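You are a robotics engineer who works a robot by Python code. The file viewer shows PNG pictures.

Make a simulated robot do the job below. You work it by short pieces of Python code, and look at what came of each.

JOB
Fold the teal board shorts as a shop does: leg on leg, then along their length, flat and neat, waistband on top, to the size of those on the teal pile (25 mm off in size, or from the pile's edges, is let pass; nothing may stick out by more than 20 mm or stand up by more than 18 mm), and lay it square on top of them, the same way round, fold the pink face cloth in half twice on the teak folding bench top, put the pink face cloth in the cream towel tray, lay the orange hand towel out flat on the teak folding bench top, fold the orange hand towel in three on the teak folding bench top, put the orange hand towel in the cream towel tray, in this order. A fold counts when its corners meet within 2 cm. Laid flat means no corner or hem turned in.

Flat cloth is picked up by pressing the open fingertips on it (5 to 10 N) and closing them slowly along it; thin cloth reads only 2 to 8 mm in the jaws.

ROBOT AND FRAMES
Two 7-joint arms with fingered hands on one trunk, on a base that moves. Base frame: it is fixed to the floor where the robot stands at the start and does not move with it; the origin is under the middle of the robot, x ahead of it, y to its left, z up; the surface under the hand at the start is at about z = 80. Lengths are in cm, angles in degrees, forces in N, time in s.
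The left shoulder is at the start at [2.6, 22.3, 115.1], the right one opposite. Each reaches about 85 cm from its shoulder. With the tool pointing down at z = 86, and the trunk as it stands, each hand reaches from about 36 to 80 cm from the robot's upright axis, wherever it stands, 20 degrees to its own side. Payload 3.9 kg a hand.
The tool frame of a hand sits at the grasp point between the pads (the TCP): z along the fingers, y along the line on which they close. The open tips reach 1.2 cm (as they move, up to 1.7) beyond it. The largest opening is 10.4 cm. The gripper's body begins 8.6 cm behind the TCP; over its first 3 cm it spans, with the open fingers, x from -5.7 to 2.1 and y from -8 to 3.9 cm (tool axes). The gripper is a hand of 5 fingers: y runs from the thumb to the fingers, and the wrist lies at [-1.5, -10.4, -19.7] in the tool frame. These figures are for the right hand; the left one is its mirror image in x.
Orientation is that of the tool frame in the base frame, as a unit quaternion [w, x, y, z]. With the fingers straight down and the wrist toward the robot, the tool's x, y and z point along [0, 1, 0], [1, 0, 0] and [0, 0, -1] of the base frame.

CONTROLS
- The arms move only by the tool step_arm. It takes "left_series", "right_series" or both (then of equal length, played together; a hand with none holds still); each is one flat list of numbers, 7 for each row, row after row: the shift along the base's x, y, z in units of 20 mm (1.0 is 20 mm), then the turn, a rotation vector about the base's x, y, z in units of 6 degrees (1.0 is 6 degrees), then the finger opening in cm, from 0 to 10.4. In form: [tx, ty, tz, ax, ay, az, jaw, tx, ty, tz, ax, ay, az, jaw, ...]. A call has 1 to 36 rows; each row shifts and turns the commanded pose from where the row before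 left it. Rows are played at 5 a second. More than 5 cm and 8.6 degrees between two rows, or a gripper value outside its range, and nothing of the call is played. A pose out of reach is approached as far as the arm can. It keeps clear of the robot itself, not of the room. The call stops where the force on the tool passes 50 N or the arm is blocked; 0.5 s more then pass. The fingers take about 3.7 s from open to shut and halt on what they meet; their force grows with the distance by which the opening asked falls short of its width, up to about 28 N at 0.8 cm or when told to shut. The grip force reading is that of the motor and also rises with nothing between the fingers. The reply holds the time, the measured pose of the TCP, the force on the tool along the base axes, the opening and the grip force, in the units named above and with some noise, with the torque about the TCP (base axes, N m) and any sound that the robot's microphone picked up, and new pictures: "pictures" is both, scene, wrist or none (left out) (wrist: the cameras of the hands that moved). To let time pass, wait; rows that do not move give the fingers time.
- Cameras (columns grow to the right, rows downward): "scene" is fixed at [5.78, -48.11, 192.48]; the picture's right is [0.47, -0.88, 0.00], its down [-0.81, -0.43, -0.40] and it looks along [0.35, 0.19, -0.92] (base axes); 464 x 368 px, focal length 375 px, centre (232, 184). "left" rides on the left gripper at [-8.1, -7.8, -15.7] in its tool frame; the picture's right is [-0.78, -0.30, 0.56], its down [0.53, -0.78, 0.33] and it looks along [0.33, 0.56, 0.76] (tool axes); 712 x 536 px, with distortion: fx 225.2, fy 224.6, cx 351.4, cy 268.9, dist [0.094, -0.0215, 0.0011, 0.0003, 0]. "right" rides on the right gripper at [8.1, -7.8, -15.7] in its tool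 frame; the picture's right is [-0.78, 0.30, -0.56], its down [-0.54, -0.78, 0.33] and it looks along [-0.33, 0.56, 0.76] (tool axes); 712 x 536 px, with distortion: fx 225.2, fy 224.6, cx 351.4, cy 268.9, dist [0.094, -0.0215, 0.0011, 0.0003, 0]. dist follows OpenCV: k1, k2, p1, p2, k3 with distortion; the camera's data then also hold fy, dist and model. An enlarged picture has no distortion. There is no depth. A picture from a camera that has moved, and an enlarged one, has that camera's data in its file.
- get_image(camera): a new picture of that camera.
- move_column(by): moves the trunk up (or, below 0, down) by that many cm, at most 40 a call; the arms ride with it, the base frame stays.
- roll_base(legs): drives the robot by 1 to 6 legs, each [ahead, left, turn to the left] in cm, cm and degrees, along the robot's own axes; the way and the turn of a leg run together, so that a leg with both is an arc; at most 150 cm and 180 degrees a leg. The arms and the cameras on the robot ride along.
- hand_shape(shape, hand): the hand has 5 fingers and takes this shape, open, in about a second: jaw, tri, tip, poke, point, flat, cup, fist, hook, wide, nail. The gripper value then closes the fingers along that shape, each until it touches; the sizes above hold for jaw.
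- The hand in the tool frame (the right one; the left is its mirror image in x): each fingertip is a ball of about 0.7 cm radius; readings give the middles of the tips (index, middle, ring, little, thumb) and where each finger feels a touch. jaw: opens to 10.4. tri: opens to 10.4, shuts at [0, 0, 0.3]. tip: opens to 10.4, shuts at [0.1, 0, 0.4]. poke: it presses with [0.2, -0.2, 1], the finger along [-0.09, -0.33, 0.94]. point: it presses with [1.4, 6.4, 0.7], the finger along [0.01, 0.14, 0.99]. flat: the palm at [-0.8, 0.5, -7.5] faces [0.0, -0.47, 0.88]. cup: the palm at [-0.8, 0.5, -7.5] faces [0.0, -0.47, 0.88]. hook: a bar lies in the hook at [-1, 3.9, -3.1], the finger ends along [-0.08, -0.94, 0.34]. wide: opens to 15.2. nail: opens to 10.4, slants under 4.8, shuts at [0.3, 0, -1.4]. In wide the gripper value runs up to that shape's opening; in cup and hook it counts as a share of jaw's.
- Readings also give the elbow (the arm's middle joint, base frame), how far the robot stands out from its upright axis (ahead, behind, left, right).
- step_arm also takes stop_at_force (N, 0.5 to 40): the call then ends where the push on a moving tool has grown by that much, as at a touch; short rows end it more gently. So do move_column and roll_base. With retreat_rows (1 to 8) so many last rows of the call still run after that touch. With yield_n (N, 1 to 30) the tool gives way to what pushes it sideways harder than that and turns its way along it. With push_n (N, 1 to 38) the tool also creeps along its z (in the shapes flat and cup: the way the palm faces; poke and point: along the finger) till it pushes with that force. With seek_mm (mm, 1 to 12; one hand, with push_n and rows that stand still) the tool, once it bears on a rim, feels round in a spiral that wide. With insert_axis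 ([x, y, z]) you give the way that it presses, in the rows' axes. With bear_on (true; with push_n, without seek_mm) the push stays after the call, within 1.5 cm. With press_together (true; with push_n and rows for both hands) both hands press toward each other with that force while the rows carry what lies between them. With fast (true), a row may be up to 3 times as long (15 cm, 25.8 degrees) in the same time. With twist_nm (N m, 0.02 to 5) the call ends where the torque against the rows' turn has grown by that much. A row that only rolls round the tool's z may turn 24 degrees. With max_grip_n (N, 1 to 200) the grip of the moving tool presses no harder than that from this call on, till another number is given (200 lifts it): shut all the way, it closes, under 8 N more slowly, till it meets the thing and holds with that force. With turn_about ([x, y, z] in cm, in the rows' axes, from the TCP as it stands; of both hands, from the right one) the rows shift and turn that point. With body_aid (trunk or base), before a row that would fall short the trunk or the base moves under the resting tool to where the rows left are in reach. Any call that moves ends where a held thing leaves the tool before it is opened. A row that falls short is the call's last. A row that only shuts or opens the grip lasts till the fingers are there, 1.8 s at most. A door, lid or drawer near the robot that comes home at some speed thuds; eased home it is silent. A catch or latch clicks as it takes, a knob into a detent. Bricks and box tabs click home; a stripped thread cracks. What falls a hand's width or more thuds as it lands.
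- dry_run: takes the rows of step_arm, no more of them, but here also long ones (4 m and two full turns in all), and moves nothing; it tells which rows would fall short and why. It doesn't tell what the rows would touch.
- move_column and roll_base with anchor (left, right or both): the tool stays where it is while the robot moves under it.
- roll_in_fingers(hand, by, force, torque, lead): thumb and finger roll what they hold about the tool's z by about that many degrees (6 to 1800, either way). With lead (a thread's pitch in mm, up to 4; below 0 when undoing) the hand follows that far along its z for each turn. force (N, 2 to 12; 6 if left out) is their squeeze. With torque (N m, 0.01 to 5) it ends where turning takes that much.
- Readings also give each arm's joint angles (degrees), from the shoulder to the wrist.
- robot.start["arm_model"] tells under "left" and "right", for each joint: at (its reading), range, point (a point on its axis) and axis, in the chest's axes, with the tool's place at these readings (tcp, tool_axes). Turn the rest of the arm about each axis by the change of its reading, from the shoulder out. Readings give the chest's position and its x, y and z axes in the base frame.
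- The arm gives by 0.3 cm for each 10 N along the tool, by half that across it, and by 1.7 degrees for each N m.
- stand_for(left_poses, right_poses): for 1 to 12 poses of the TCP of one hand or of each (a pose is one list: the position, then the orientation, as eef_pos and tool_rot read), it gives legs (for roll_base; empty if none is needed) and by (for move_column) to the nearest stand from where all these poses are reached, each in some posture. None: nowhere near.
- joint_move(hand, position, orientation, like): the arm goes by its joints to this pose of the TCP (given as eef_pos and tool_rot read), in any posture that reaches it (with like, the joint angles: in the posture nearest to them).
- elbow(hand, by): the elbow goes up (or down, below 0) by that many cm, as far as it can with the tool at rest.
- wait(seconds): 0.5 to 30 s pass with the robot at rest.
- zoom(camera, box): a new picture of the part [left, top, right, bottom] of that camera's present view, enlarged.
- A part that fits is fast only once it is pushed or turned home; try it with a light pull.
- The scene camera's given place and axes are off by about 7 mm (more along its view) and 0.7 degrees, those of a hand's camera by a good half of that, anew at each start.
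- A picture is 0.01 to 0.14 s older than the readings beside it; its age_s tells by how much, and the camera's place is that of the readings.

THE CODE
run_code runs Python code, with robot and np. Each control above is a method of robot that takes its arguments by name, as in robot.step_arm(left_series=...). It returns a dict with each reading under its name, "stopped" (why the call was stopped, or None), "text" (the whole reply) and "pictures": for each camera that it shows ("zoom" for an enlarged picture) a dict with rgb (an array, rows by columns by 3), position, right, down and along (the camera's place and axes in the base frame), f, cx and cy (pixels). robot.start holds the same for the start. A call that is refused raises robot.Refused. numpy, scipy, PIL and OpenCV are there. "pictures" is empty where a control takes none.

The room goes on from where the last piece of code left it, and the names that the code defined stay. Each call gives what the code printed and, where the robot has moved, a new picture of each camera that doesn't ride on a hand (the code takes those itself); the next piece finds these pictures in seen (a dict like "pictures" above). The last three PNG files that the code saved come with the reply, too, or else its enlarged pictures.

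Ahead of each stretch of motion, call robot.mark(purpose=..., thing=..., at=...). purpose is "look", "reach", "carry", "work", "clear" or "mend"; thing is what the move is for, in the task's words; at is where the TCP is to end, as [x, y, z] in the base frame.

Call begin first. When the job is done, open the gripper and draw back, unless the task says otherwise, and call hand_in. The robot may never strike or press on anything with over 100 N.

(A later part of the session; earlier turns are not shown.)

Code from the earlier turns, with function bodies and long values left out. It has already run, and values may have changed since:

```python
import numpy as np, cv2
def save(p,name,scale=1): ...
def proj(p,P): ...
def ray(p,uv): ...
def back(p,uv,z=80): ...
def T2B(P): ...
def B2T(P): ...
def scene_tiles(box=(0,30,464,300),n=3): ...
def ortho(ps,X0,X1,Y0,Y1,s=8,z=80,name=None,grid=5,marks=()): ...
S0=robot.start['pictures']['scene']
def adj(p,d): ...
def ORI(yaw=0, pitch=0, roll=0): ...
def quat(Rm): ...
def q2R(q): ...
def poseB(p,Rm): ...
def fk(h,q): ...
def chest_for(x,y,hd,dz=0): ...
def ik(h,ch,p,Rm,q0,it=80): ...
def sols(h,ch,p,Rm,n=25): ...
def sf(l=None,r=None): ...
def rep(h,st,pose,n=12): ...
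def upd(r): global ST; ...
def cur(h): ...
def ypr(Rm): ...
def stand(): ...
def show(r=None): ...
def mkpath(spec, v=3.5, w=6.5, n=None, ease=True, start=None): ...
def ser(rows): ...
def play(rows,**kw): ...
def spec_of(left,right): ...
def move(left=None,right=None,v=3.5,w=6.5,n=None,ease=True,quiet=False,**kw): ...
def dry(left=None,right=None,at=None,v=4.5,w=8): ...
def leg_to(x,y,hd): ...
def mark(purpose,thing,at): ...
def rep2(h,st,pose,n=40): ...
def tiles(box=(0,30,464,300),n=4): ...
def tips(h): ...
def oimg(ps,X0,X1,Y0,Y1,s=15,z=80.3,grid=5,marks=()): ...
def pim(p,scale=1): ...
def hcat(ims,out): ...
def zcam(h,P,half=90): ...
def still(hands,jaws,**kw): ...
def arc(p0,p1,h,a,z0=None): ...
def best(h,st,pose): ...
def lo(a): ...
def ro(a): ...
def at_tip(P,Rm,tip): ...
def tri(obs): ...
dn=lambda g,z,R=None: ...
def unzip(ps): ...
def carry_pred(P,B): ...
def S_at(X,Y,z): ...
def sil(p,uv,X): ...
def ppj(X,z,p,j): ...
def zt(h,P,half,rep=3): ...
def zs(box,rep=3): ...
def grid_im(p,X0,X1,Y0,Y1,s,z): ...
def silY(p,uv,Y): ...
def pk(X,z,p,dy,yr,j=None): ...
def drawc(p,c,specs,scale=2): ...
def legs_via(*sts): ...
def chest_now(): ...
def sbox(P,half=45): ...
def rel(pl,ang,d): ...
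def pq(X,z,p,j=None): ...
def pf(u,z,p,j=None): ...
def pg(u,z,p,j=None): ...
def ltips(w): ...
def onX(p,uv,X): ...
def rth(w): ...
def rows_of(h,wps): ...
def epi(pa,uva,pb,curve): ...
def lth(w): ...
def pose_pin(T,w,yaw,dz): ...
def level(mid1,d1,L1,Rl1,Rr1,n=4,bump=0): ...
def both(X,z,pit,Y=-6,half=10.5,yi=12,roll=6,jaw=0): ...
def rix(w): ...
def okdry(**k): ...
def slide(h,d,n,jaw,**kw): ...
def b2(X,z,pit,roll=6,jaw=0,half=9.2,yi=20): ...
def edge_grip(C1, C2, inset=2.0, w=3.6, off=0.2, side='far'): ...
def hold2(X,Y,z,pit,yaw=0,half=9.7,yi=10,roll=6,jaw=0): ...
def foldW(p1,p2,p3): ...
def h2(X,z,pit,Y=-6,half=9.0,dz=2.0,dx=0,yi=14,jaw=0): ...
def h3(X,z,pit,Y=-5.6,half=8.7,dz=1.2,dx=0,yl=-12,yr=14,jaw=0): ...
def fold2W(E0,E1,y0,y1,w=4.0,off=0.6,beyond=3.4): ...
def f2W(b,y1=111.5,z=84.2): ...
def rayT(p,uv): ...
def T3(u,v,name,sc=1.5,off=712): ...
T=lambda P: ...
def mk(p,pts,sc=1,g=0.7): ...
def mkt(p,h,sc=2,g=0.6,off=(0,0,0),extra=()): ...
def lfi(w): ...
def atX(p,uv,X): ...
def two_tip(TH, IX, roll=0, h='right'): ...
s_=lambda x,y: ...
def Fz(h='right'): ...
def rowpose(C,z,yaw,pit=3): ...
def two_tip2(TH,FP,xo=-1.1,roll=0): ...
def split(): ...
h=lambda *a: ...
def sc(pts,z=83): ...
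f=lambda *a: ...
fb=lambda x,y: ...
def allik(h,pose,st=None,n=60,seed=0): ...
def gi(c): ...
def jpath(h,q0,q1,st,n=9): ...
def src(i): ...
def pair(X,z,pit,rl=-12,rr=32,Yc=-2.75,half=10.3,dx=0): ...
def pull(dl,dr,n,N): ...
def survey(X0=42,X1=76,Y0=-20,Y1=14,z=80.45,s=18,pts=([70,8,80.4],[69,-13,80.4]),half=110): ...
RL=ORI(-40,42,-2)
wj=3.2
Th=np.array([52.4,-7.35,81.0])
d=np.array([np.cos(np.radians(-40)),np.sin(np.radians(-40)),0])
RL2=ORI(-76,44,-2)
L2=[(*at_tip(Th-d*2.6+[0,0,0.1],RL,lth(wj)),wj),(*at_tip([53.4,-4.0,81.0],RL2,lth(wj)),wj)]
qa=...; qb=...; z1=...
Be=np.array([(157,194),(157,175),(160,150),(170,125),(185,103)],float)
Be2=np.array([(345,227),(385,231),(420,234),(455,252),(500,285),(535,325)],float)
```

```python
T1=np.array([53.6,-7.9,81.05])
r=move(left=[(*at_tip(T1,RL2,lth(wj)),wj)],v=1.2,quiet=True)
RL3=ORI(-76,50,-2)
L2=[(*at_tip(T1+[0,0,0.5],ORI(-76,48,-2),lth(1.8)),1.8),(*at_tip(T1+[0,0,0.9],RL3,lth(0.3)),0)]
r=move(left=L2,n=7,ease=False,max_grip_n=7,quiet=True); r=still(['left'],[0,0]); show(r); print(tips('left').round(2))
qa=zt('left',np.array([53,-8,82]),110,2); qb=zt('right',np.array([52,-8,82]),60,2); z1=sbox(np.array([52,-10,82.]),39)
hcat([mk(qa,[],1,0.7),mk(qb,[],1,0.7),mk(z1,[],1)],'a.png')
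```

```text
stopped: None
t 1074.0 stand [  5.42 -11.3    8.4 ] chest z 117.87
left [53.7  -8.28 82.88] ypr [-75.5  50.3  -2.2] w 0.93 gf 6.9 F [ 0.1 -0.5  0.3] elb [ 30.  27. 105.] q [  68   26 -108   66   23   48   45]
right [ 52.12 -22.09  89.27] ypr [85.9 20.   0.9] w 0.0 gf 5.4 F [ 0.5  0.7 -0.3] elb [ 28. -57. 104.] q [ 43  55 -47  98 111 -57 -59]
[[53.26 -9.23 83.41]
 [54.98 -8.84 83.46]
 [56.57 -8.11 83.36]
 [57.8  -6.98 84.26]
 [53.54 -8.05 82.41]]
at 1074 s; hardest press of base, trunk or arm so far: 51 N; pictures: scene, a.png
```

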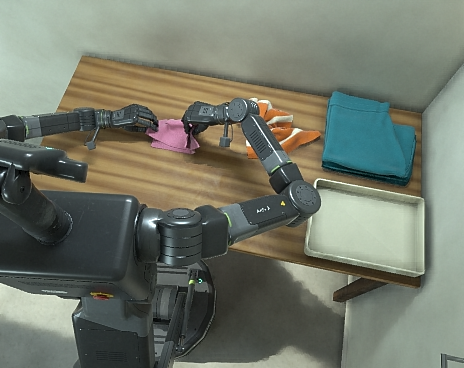

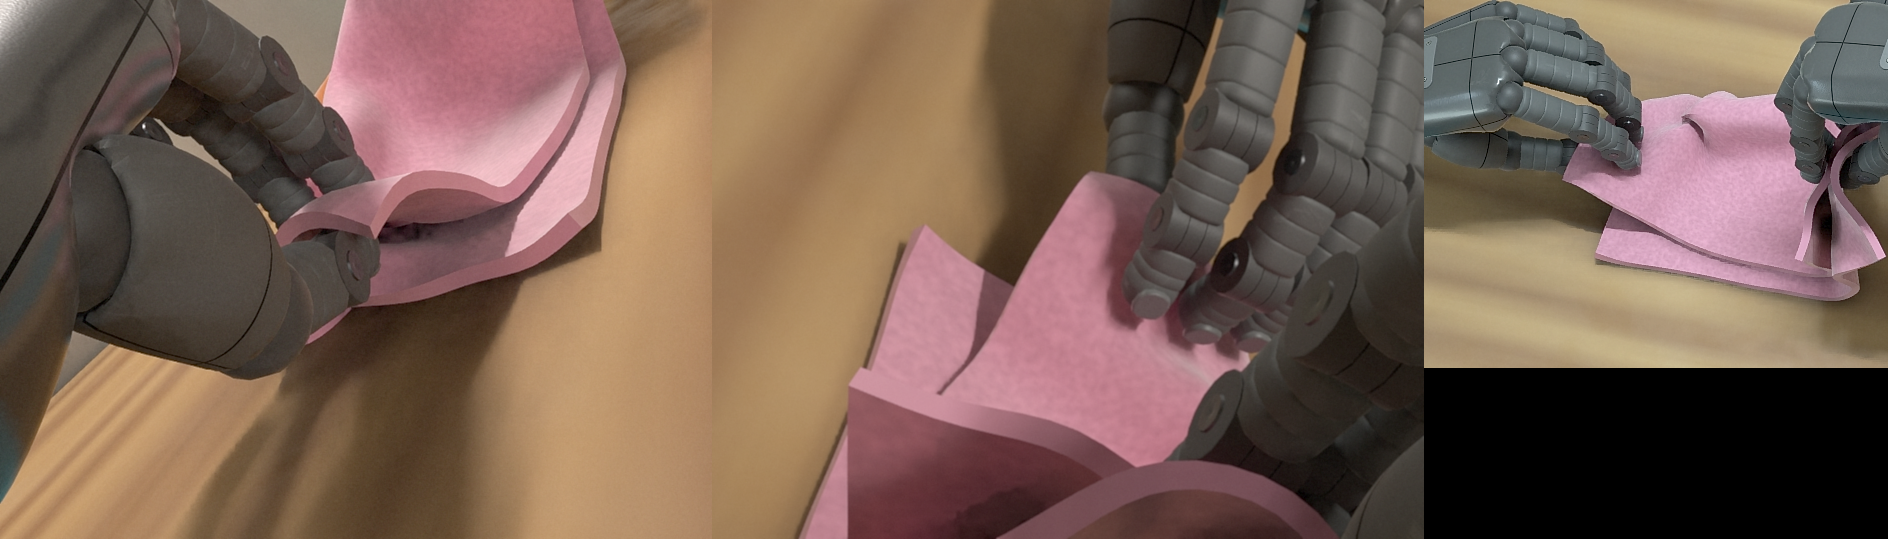

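```python
L2=[((54.2,-8.7,86.9),ORI(-76,46,-28),0),((52.2,-9.3,86.2),ORI(-76,46,-22),0),((50.8,-9.5,84.4),ORI(-76,46,-10),0)]
if okdry(left=L2):
    r=move(left=L2,v=0.9,w=5)
    qa=zt('left',np.array([52,-9,82.5]),130,2); qb=zt('right',np.array([52,-9,82]),70,2)
    u=proj(S0,T2B(np.array([52,-12,82.]))); zz=zs([int(u[0]-42),int(u[1]-33),int(u[0]+42),int(u[1]+33)],4)
    hcat([mk(qa,[],0.9,0.7),mk(qb,[],0.9,0.7),oimg([zz],42,64,-26,0,s=24,z=81)],'a.png')
```

```text
stopped: None
t 1076.7 stand [  5.42 -11.3    8.4 ] chest z 117.79
left [50.75 -9.48 84.41] ypr [-76.1  45.7 -10.1] w 0.32 gf 6.9 F [ 0.  -0.6  0. ] elb [ 31.  28. 108.] q [  75   25 -115   71   21   47   54]
right [ 52.11 -22.09  89.27] ypr [85.8 20.   0.9] w 0.0 gf 4.7 F [ 1.   0.9 -0.2] elb [ 28. -57. 103.] q [ 43  55 -47  98 111 -57 -59]
at 1077 s; hardest press of base, trunk or arm so far: 51 N; pictures: scene, a.png
```

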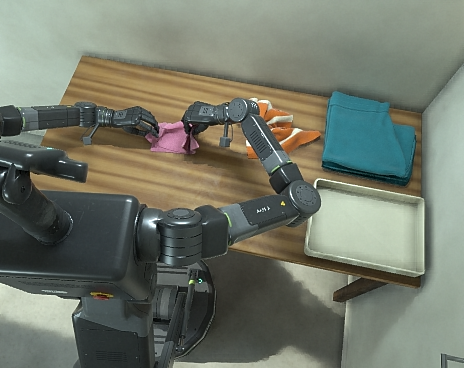

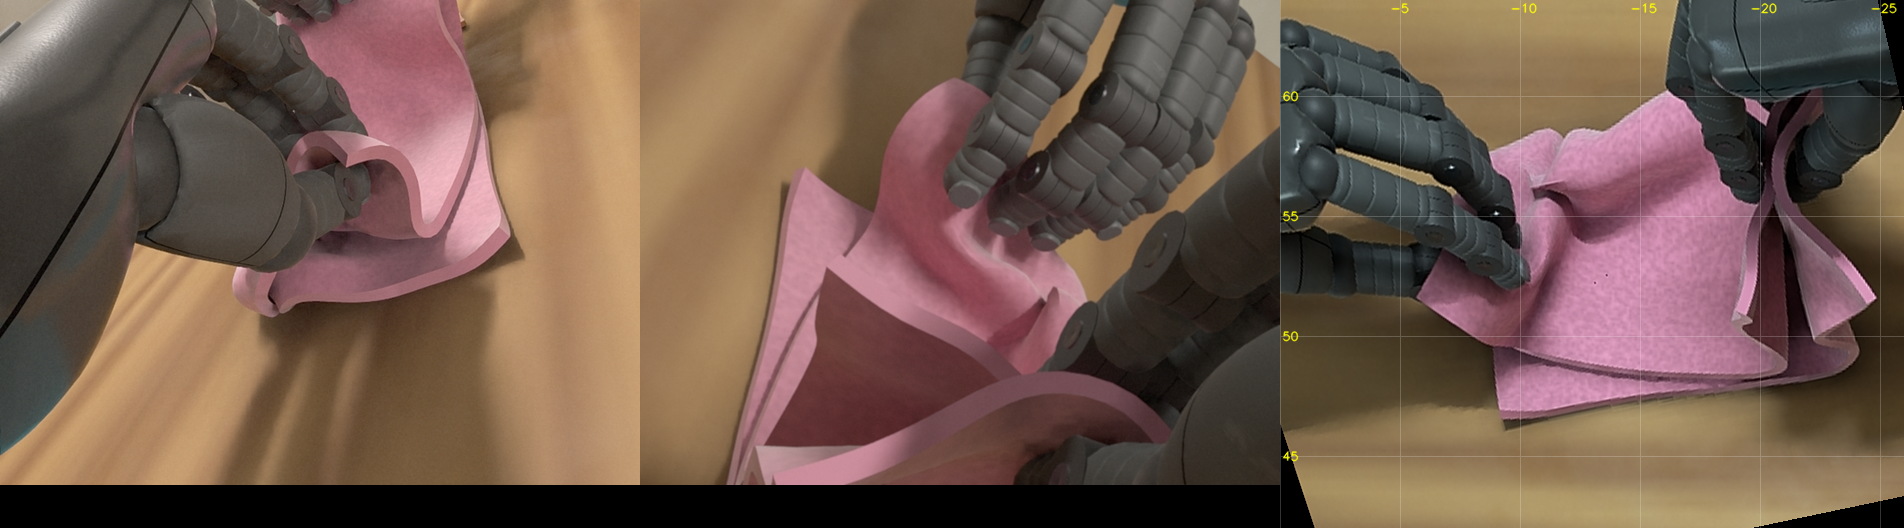

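```python
qa=zt('left',np.array([53,-9,81.5]),85,3); qc=zt('left',np.array([56.5,-9,81.2]),35,3)
hcat([mk(qa,[],1.3,0.55),mk(qc,[],1.3,0.55)],'a.png'); hcat([mk(zz,[],2.4,0.8)],'b.png')
for uv in ((505,232),(440,272),(380,292),(300,302),(275,312),(240,285)): print(uv,B2T(back(zt('left',np.array([52,-9,82.5]),130,1),np.array(uv)/0.9,80.3)).round(1))
```

```text
(505, 232) [[ 46.6 -10.4  80.3]]
(440, 272) [[48.8 -9.2 80.3]]
(380, 292) [[51.1 -9.1 80.3]]
(300, 302) [[54.8 -9.8 80.3]]
(275, 312) [[55.9 -9.6 80.3]]
(240, 285) [[ 59.3 -12.4  80.3]]
at 1077 s; hardest press of base, trunk or arm so far: 51 N; pictures: a.png, b.png
```

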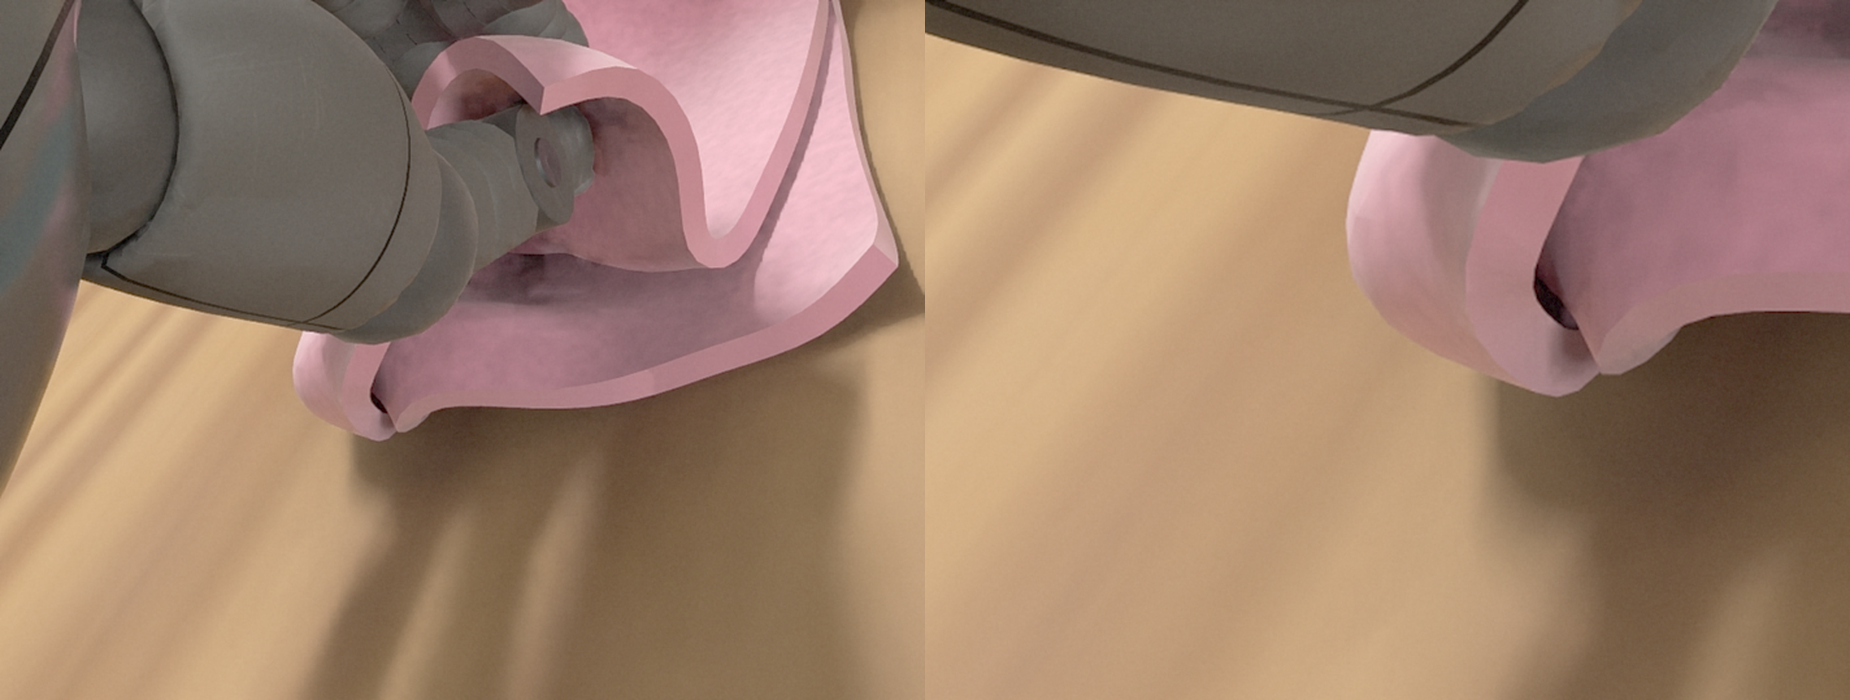

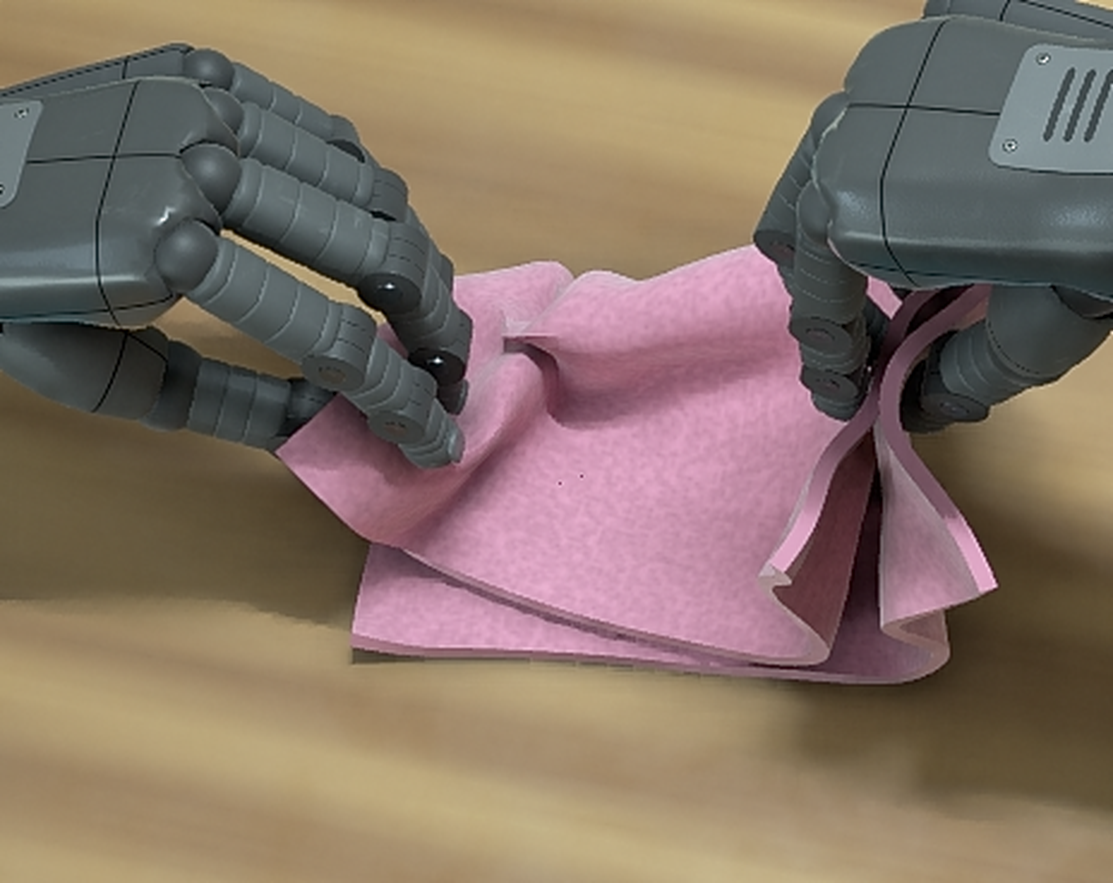

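```python
L2=[((52.5,-7.8,88.5),ORI(-76,42,-25),0),((55.5,-6.5,93.5),ORI(-76,38,-42),0)]
if okdry(left=L2):
    r=move(left=L2,v=1.2,w=5)
    qa=zt('left',np.array([54,-9,85]),150,2); qb=zt('right',np.array([53,-9,85]),110,2); z1=sbox(np.array([53,-11,84.]),39)
    hcat([mk(qa,[],1,0.7),mk(qb,[],1,0.7),mk(z1,[],1)],'a.png')
```

```text
rows 5 left hand would fall short: row 5 (row 5: the arm is stretched; short by 0.9 cm and 2.0 degrees; the last pose is in reach with the trunk moved by -10.0 cm; with body_aid the robot looks for a place from which the rows are in reach)
at 1077 s; hardest press of base, trunk or arm so far: 51 N; pictures: scene
```

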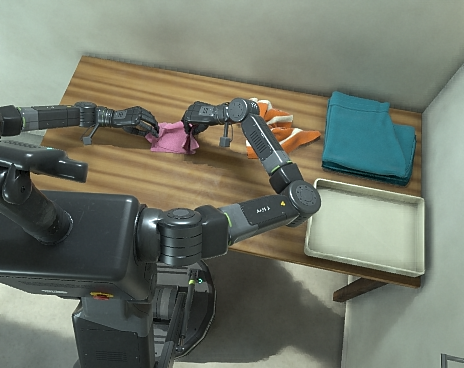

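```python
L2=[((52.5,-7.8,88.5),ORI(-72,42,-18),0),((55,-6.5,93.5),ORI(-66,38,-26),0)]
if okdry(left=L2):
    r=move(left=L2,v=1.2,w=5)
    qa=zt('left',np.array([54,-9,85]),150,2); qb=zt('right',np.array([53,-9,85]),110,2); z1=sbox(np.array([53,-11,84.]),39)
    hcat([mk(qa,[],1,0.7),mk(qb,[],1,0.7),mk(z1,[],1)],'a.png')
```

```text
stopped: None
t 1079.4 stand [  5.42 -11.3    8.4 ] chest z 117.79
left [55.02 -6.5  93.48] ypr [-66.   38.2 -25.9] w 0.32 gf 7.3 F [-0.1 -0.7  0.2] elb [ 33.  27. 115.] q [  90   24 -121   66   20   54   81]
right [ 52.12 -22.09  89.27] ypr [85.9 20.   0.9] w 0.0 gf 5.5 F [ 0.8  0.8 -0.4] elb [ 28. -57. 103.] q [ 43  55 -47  98 111 -57 -59]
at 1080 s; hardest press of base, trunk or arm so far: 51 N; pictures: scene, a.png
```

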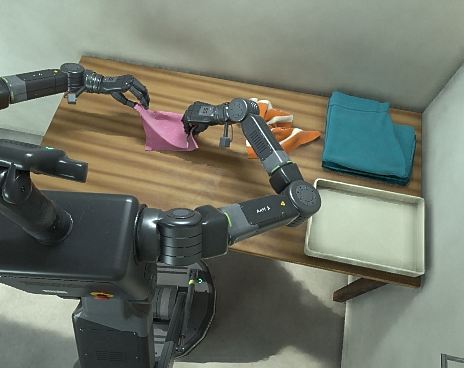

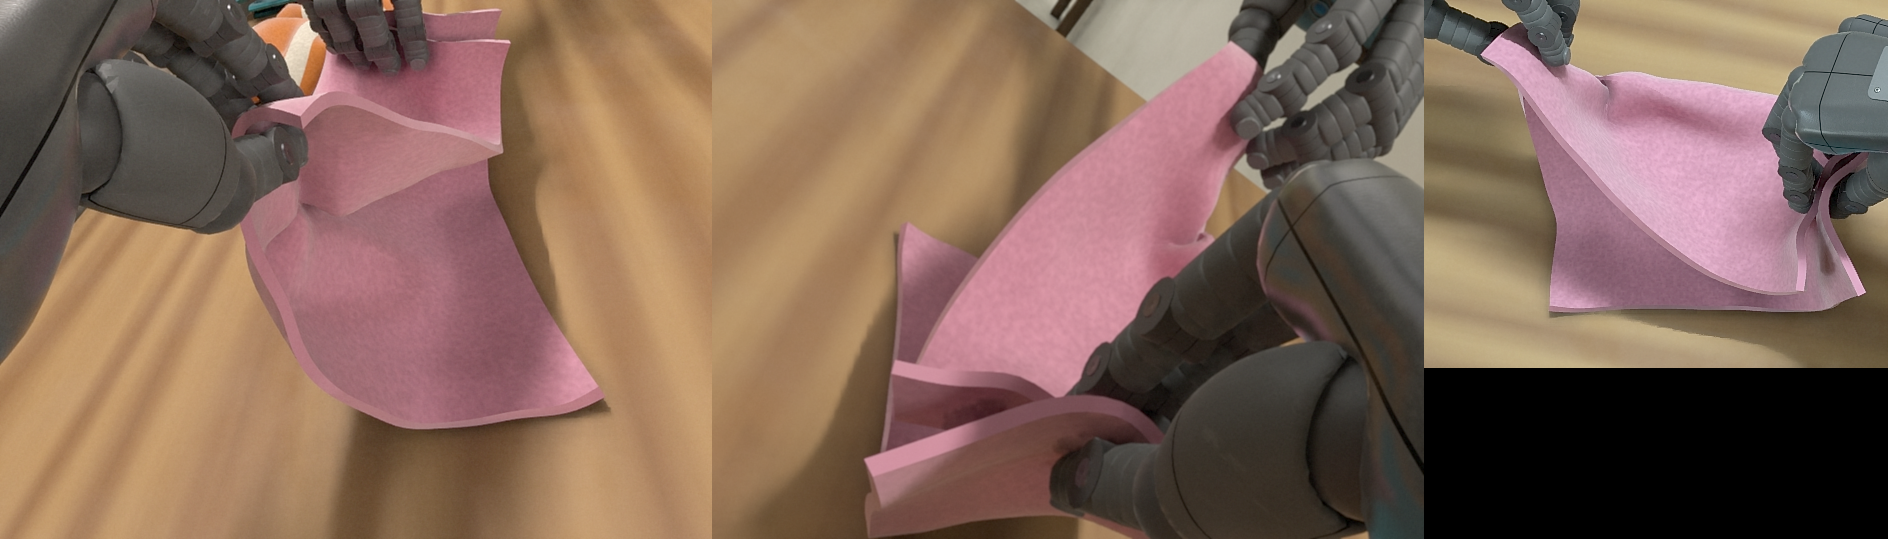

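```python
print('BR',tri([(qa,(600,393)),(z1,(127,309))]),tri([(qa,(600,393)),(qb,(194,225))]))
print('BL',tri([(qa,(303,120)),(z1,(60,52))]),tri([(qa,(303,120)),(qb,(519,43))]))
for uv in ((500,420),(410,428),(350,405)): print(B2T(back(qa,uv,80.1)).round(1))
for uv in ((545,290),(505,225)): print('R edge',B2T(back(qa,uv,80.3)).round(1))
```

```text
BR (array([46.41, -7.35, 80.92]), [6.1, 3.0]) (array([46.53, -7.05, 81.21]), [8.0, 6.0])
BL (array([53.16, -4.87, 95.31]), [9.3, 5.2]) (array([52.98, -4.75, 95.33]), [4.5, 3.4])
[[49.9 -6.6 80.1]]
[[53.3 -6.1 80.1]]
[[55.9 -7.  80.1]]
R edge [[ 47.3 -12.7  80.3]]
R edge [[ 48.5 -17.2  80.3]]
at 1080 s; hardest press of base, trunk or arm so far: 51 N; pictures: none, as the robot has not moved
```

```python
L2=[((56.0,-7.2,89.8),ORI(-68,40,-24),0),((53.3,-7.9,88.4),ORI(-72,43,-20),0),((50.4,-8.2,85.8),ORI(-74,46,-13),0),((49.2,-8.3,83.8),ORI(-74,48,-6),0)]
if okdry(left=L2):
    r=move(left=L2,v=1.0,w=5)
    qa=zt('left',np.array([51,-8,82]),130,2); qb=zt('right',np.array([50,-8,82]),70,2)
    u=proj(S0,T2B(np.array([52,-12,82.]))); zz=zs([int(u[0]-42),int(u[1]-33),int(u[0]+42),int(u[1]+33)],4)
    hcat([mk(qa,[],0.9,0.7),mk(qb,[],0.9,0.7),oimg([zz],42,64,-26,0,s=24,z=81)],'a.png')
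```

```text
stopped: None
t 1082.9 stand [  5.42 -11.3    8.4 ] chest z 117.84
left [49.25 -8.28 83.84] ypr [-74.2  48.   -5.8] w 0.32 gf 7.1 F [ 0.1 -0.4  0. ] elb [ 28.  30. 106.] q [  70   32 -110   79   22   41   45]
right [ 52.11 -22.08  89.27] ypr [85.7 20.   1.1] w 0.0 gf 5.1 F [ 0.7  0.8 -0.3] elb [ 28. -57. 104.] q [ 43  55 -47  98 111 -57 -59]
at 1083 s; hardest press of base, trunk or arm so far: 51 N; pictures: scene, a.png
```

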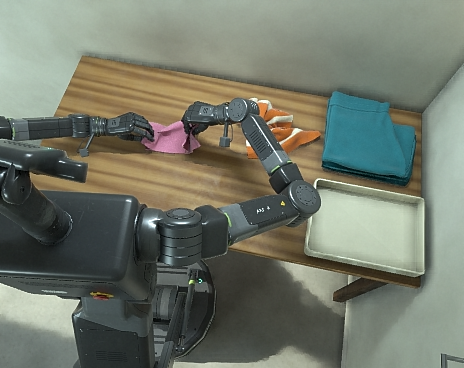

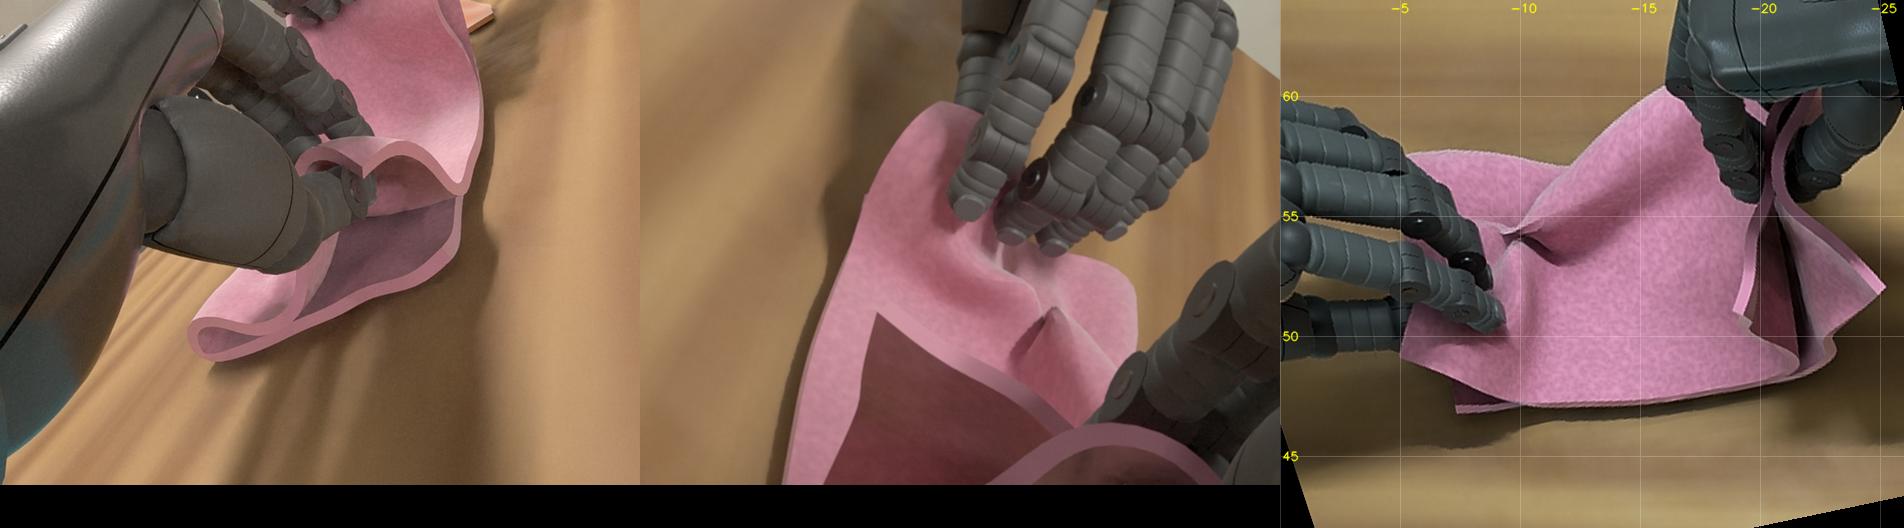

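```python
L2=[((51.6,-9,87.8),ORI(-74,44,-16),0),((54,-11.2,89.8),ORI(-72,42,-20),0),((52.4,-11.4,87.0),ORI(-74,44,-16),0),((50.4,-10.2,84.8),ORI(-76,47,-9),0),((49.4,-9.2,83.1),ORI(-76,48,-4),0)]
if okdry(left=L2):
    r=move(left=L2,v=1.1,w=5)
    qa=zt('left',np.array([51,-9,82]),130,2); qb=zt('right',np.array([50,-9,82]),70,2)
    u=proj(S0,T2B(np.array([52,-12,82.]))); zz=zs([int(u[0]-42),int(u[1]-33),int(u[0]+42),int(u[1]+33)],4)
    hcat([mk(qa,[],0.9,0.7),mk(qb,[],0.9,0.7),oimg([zz],42,64,-26,0,s=24,z=81)],'a.png')
```

```text
stopped: None
t 1086.9 stand [  5.42 -11.3    8.4 ] chest z 117.8
left [49.34 -9.11 83.1 ] ypr [-75.7  48.   -4. ] w 0.32 gf 7.1 F [-0.1 -0.2  0.5] elb [ 29.  30. 106.] q [  69   30 -110   78   22   41   44]
right [ 52.11 -22.08  89.27] ypr [85.9 20.   1. ] w 0.0 gf 4.9 F [ 0.8  0.8 -0.5] elb [ 28. -57. 103.] q [ 43  55 -47  98 111 -57 -59]
at 1087 s; hardest press of base, trunk or arm so far: 51 N; pictures: scene, a.png
```

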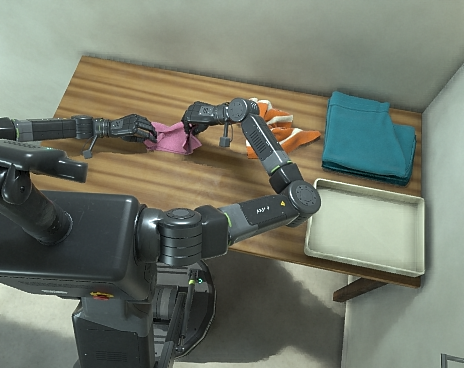

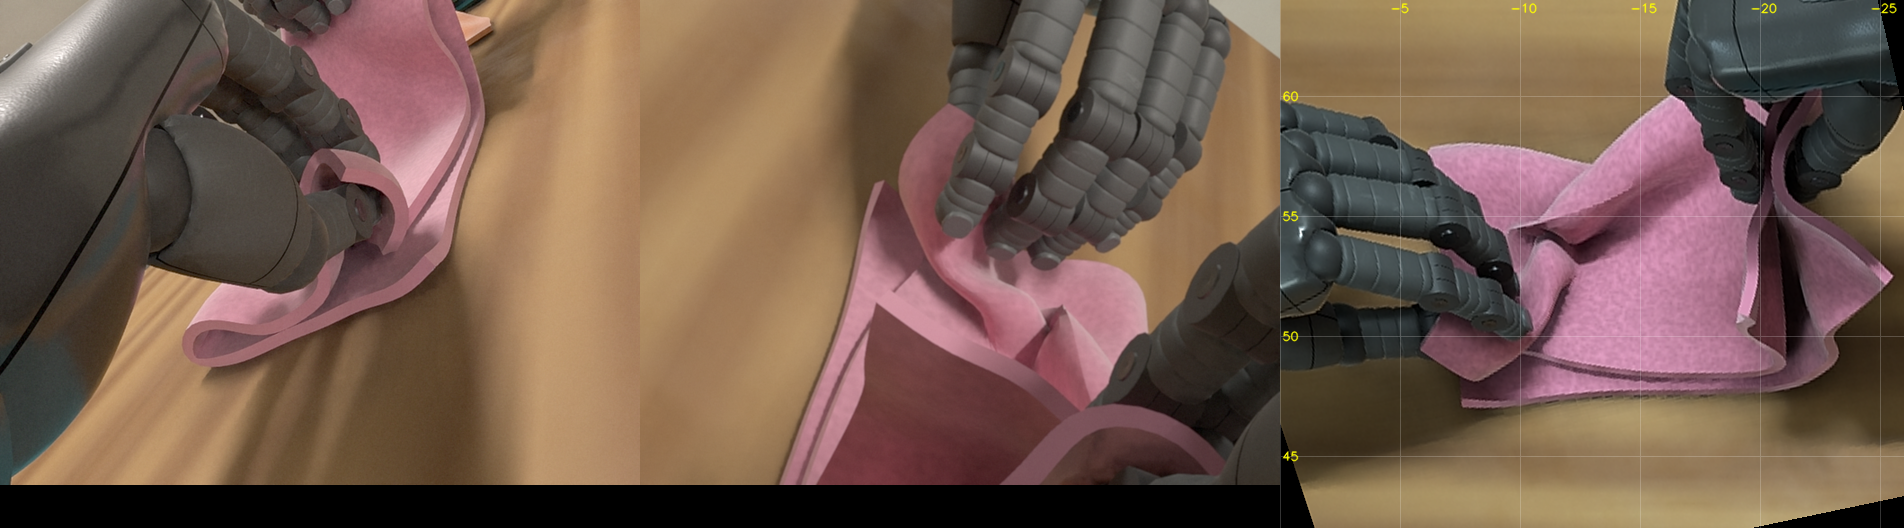

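```python
r=move(left=[((49.2,-7.6,84.0),ORI(-76,48,-6),0),((49.2,-8.4,83.0),ORI(-76,48,-4),0)],v=0.8,quiet=True)
th=tips('left')[4]; print(th)
mark('clear','pink face cloth',(46,0,86))
RL=ORI(-76,46,-4)
r=move(left=[(*at_tip(th,RL,lth(3.0)),3.0)],n=6,ease=False,quiet=True)
r=move(left=[(*at_tip(th+[-0.3,2.0,-0.2],RL,lth(3.4)),3.4),(*at_tip(th+[-0.8,4.6,-0.2],RL,lth(3.4)),3.4),((44.5,3,86),ORI(-52,36,-3),3.4)],v=1.3)
qa=zt('left',np.array([51,-8,82]),100,2); qb=zt('right',np.array([50,-8,82]),70,2)
u=proj(S0,T2B(np.array([52,-12,82.]))); zz=zs([int(u[0]-42),int(u[1]-33),int(u[0]+42),int(u[1]+33)],4)
hcat([mk(qa,[],0.9,0.7),mk(qb,[],0.9,0.7),oimg([zz],42,64,-26,0,s=24,z=81)],'a.png')
```

```text
[49.01 -8.3  82.51]
stopped: None
t 1093.7 stand [  5.42 -11.3    8.4 ] chest z 117.8
left [44.51  2.97 86.03] ypr [-52.3  36.   -2.6] w 3.3 gf 0.0 F [ 0.  -0.6 -0.3] elb [ 15.  40. 108.] q [ 62  60 -96 113  31   7  31]
right [ 52.08 -22.03  89.3 ] ypr [85.9 20.   0.9] w 0.0 gf 5.3 F [ 0.7  0.7 -0.3] elb [ 28. -57. 103.] q [ 43  55 -47  98 111 -57 -59]
at 1094 s; hardest press of base, trunk or arm so far: 51 N; pictures: scene, a.png
```

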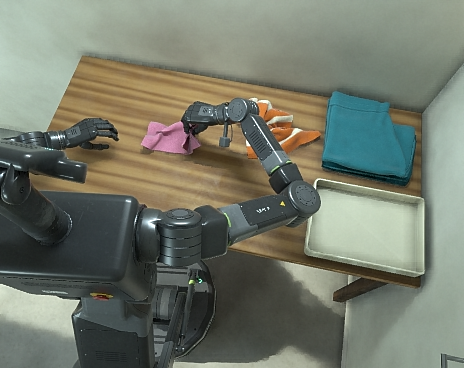

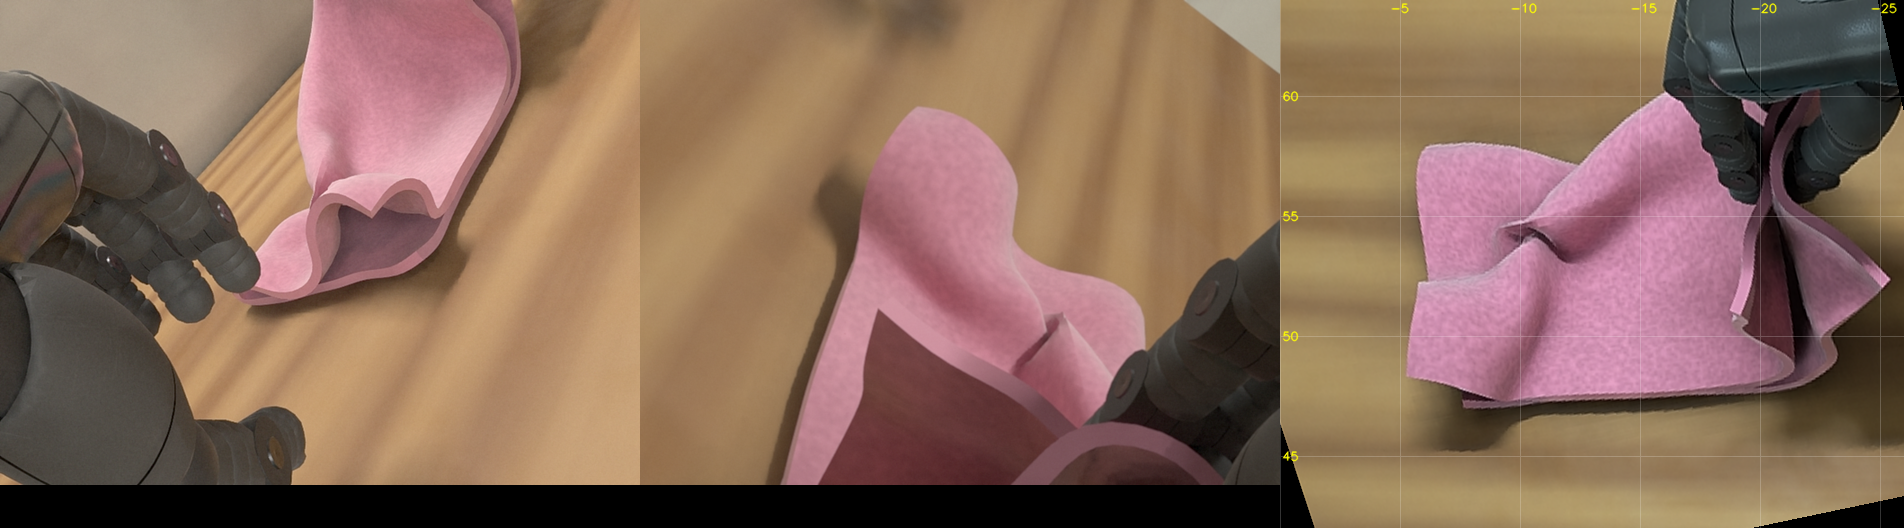

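```python
qa=zt('left',np.array([51,-8,82]),62,3); qb=zt('right',np.array([51,-8,82]),70,2); zs2=sbox(np.array([52,-11,82.]),39)
hcat([mk(qa,[],1.3,0.6),mk(zs2,[],2,0.8)],'a.png')
```

```text
at 1094 s; hardest press of base, trunk or arm so far: 51 N; pictures: a.png
```

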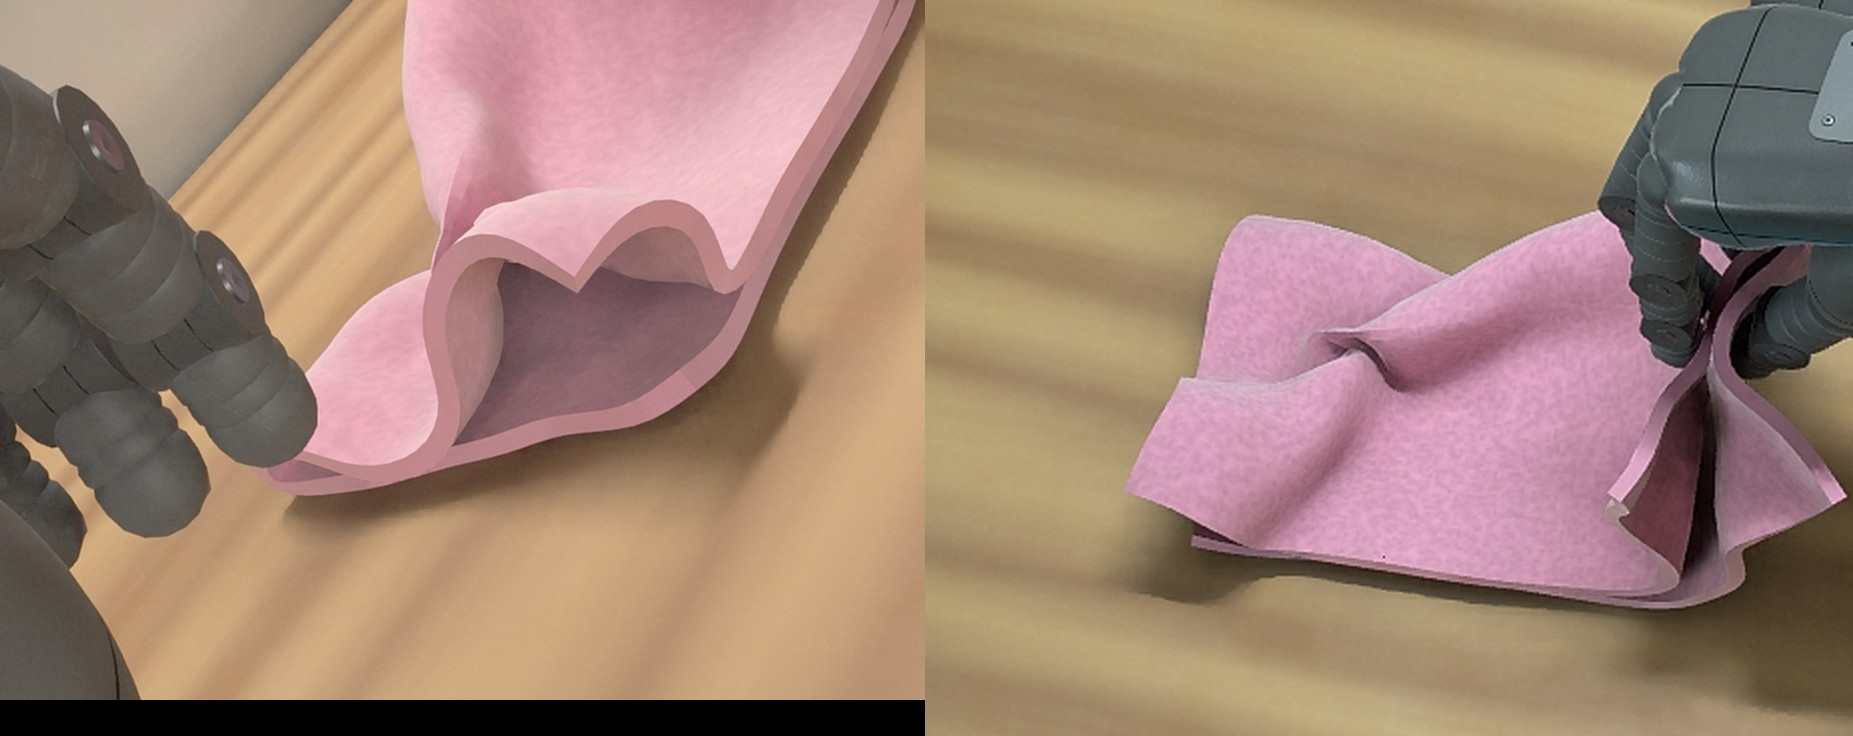

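```python
k=1.3
def S(u,v): return np.array((u-925,v))/2
print('BL',tri([(qa,np.array((576,283))/k),(zs2,S(1127,488))]))
print('BR',tri([(qa,np.array((688,385))/k),(zs2,S(1192,542))]))
print('Bruck top',tri([(qa,np.array((465,242))/k),(zs2,S(1182,378))]))
Be=np.array([S(1127,488),S(1150,440),S(1182,378)])
print(epi(qa,np.array((520,252))/k,zs2,Be))
Be=np.array([S(1197,380),S(1205,330),S(1220,260),S(1240,218)])
for uv in ((440,440),(390,470),(330,465),(275,465)): print('B',epi(qa,np.array(uv)/k,zs2,Be))
Le=np.array([S(1127,488),S(1190,520),S(1250,545),S(1330,555),S(1450,570)])
for uv in ((620,228),(670,210),(705,250),(732,283)): print('L',epi(qa,np.array(uv)/k,zs2,Le))
print('knot',tri([(qa,np.array((450,225))/k),(zs2,S(1345,345))]))
```

```text
BL (array([46.81, -6.54, 83.88]), [9.0, 3.2])
BR (array([47.11, -7.63, 80.78]), [6.1, 2.2])
Bruck top (array([49.77, -7.52, 84.67]), [23.1, 9.3])
(array([47.43, -6.75, 84.5 ]), [0.2, 0.0], array([106., 233.]))
B (array([51.91, -6.47, 81.3 ]), [7.7, 3.2], array([136., 190.]))
B (array([53.02, -6.12, 81.01]), [0.4, 0.1], array([138., 178.]))
B (array([54.32, -6.04, 81.39]), [0.7, 0.4], array([142., 156.]))
B (array([55.78, -5.97, 81.64]), [0.1, 0.1], array([147., 132.]))
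L (array([46.55, -7.97, 83.77]), [0.4, 0.1], array([126., 257.]))
L (array([46.51, -9.15, 83.19]), [0.4, 0.2], array([148., 267.]))
L (array([46.96, -9.82, 81.88]), [0.1, 0.1], array([167., 273.]))
L (array([ 47.79, -10.9 ,  80.42]), [0.3, 0.2], array([194., 276.]))
knot (array([ 52.96, -10.87,  83.19]), [3.2, 1.4])
at 1094 s; hardest press of base, trunk or arm so far: 51 N; pictures: none, as the robot has not moved
```

```python
mark('mend','pink face cloth: feed the ruck into the crease',(49,-8.4,83))
RL=ORI(-76,48,-4); T1=np.array([48.6,-8.2,82.4]); wj=3.4
L2=[(*at_tip(T1+[-0.6,4.2,0],RL,lth(wj)),wj),(*at_tip(T1,RL,lth(wj)),wj)]
if okdry(left=L2):
    r=move(left=L2,v=1.6,quiet=True)
    qa0=zt('left',np.array([49,-8,83]),110,1)
    r=move(left=[(*at_tip(T1+[0,0,0.7],RL,lth(0.3)),0)],n=7,ease=False,max_grip_n=5,quiet=True); r=still(['left'],[0,0]); show(r)
    qa=zt('left',np.array([49,-8,83]),110,2); z1=sbox(np.array([52,-10,82.]),39)
    hcat([mk(qa0,[],1,0.7),mk(qa,[],1,0.7),mk(z1,[],1)],'a.png')
L3=[((53,-7.8,89),ORI(-70,44,-16),0),((58,-6.8,90.3),ORI(-60,42,-14),0),((60,-6.6,87),ORI(-58,42,-12),0)]
print(okdry(left=L3))
```

```text
stopped: None
t 1099.3 stand [  5.42 -11.3    8.4 ] chest z 117.8
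left [48.7  -8.6  83.98] ypr [-75.9  48.3  -3.9] w 0.0 gf 5.3 F [ 0.1 -0.8  0.1] elb [ 28.  30. 106.] q [  70   32 -110   81   23   40   43]
right [ 52.11 -22.08  89.27] ypr [85.9 20.   0.9] w 0.0 gf 5.3 F [ 0.9  1.  -0.4] elb [ 28. -57. 103.] q [ 43  55 -47  98 111 -57 -59]
True
at 1099 s; hardest press of base, trunk or arm so far: 51 N; pictures: scene, a.png
```

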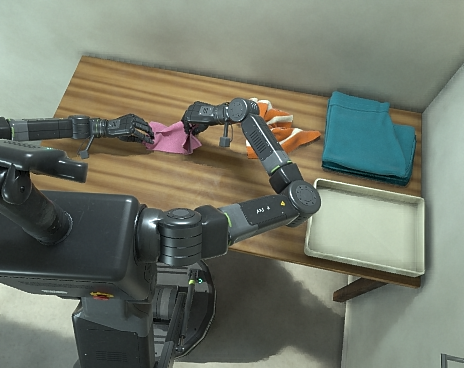

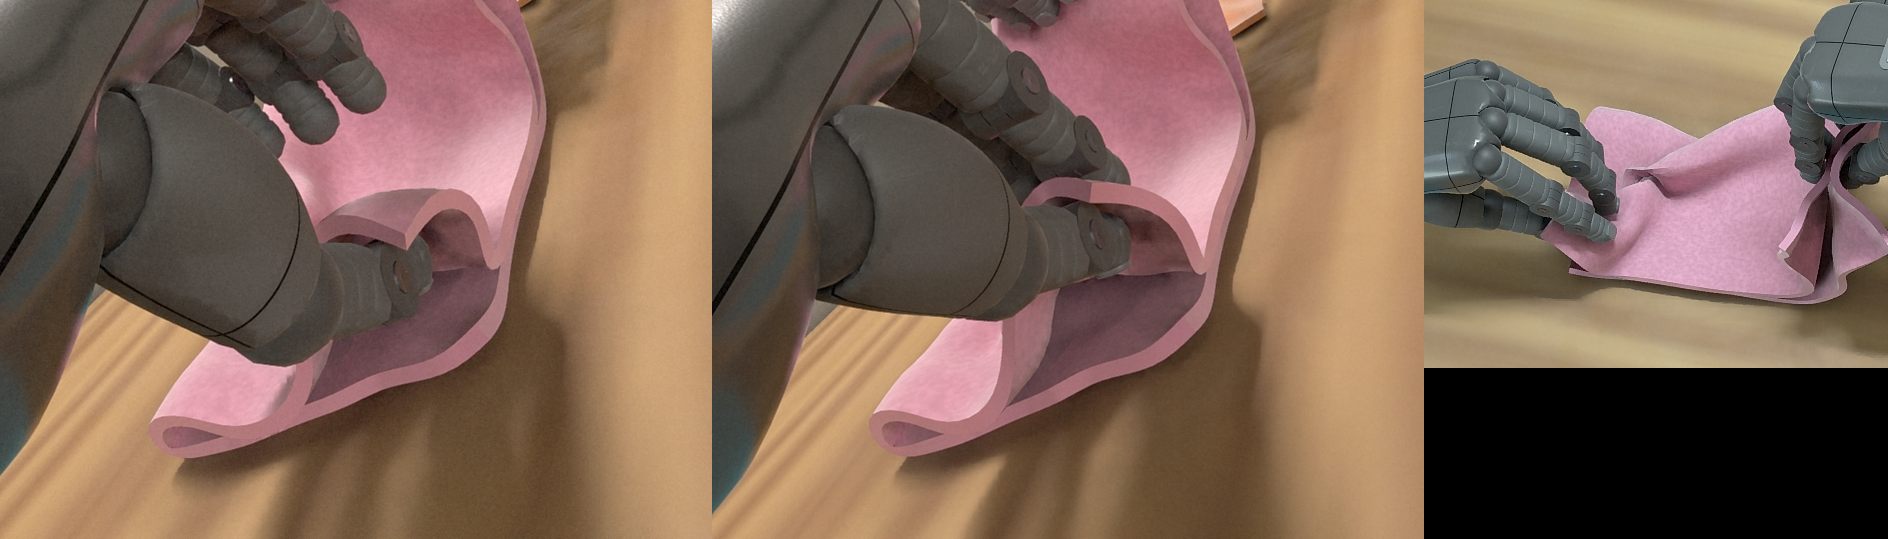

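```python
L3=[((52.5,-7.8,89.3),ORI(-70,44,-16),0),((57.5,-6.8,91.0),ORI(-60,42,-16),0),((60.3,-6.4,87.6),ORI(-58,42,-14),0),((56,-7.0,86.8),ORI(-64,44,-12),0),((52.0,-7.9,85.0),ORI(-72,46,-8),0),((49.6,-8.4,83.2),ORI(-76,48,-4),0)]
if okdry(left=L3):
    r=move(left=L3,v=1.3,w=5)
    qa=zt('left',np.array([52,-8,82]),130,2); qb=zt('right',np.array([50,-8,82]),70,2)
    u=proj(S0,T2B(np.array([52,-12,82.]))); zz=zs([int(u[0]-42),int(u[1]-33),int(u[0]+42),int(u[1]+33)],4)
    hcat([mk(qa,[],0.9,0.7),mk(qb,[],0.9,0.7),oimg([zz],42,64,-26,0,s=24,z=81)],'a.png')
```

```text
stopped: None
t 1104.5 stand [  5.42 -11.3    8.4 ] chest z 117.81
left [49.63 -8.46 83.23] ypr [-75.8  47.9  -4.4] w 0.0 gf 4.4 F [ 0.1 -0.4  0. ] elb [ 29.  30. 106.] q [  71   30 -112   77   24   43   44]
right [ 52.11 -22.09  89.27] ypr [85.9 20.   0.9] w 0.0 gf 5.0 F [ 0.9  0.7 -0.4] elb [ 28. -57. 104.] q [ 43  55 -47  98 111 -57 -59]
at 1104 s; hardest press of base, trunk or arm so far: 51 N; pictures: scene, a.png
```

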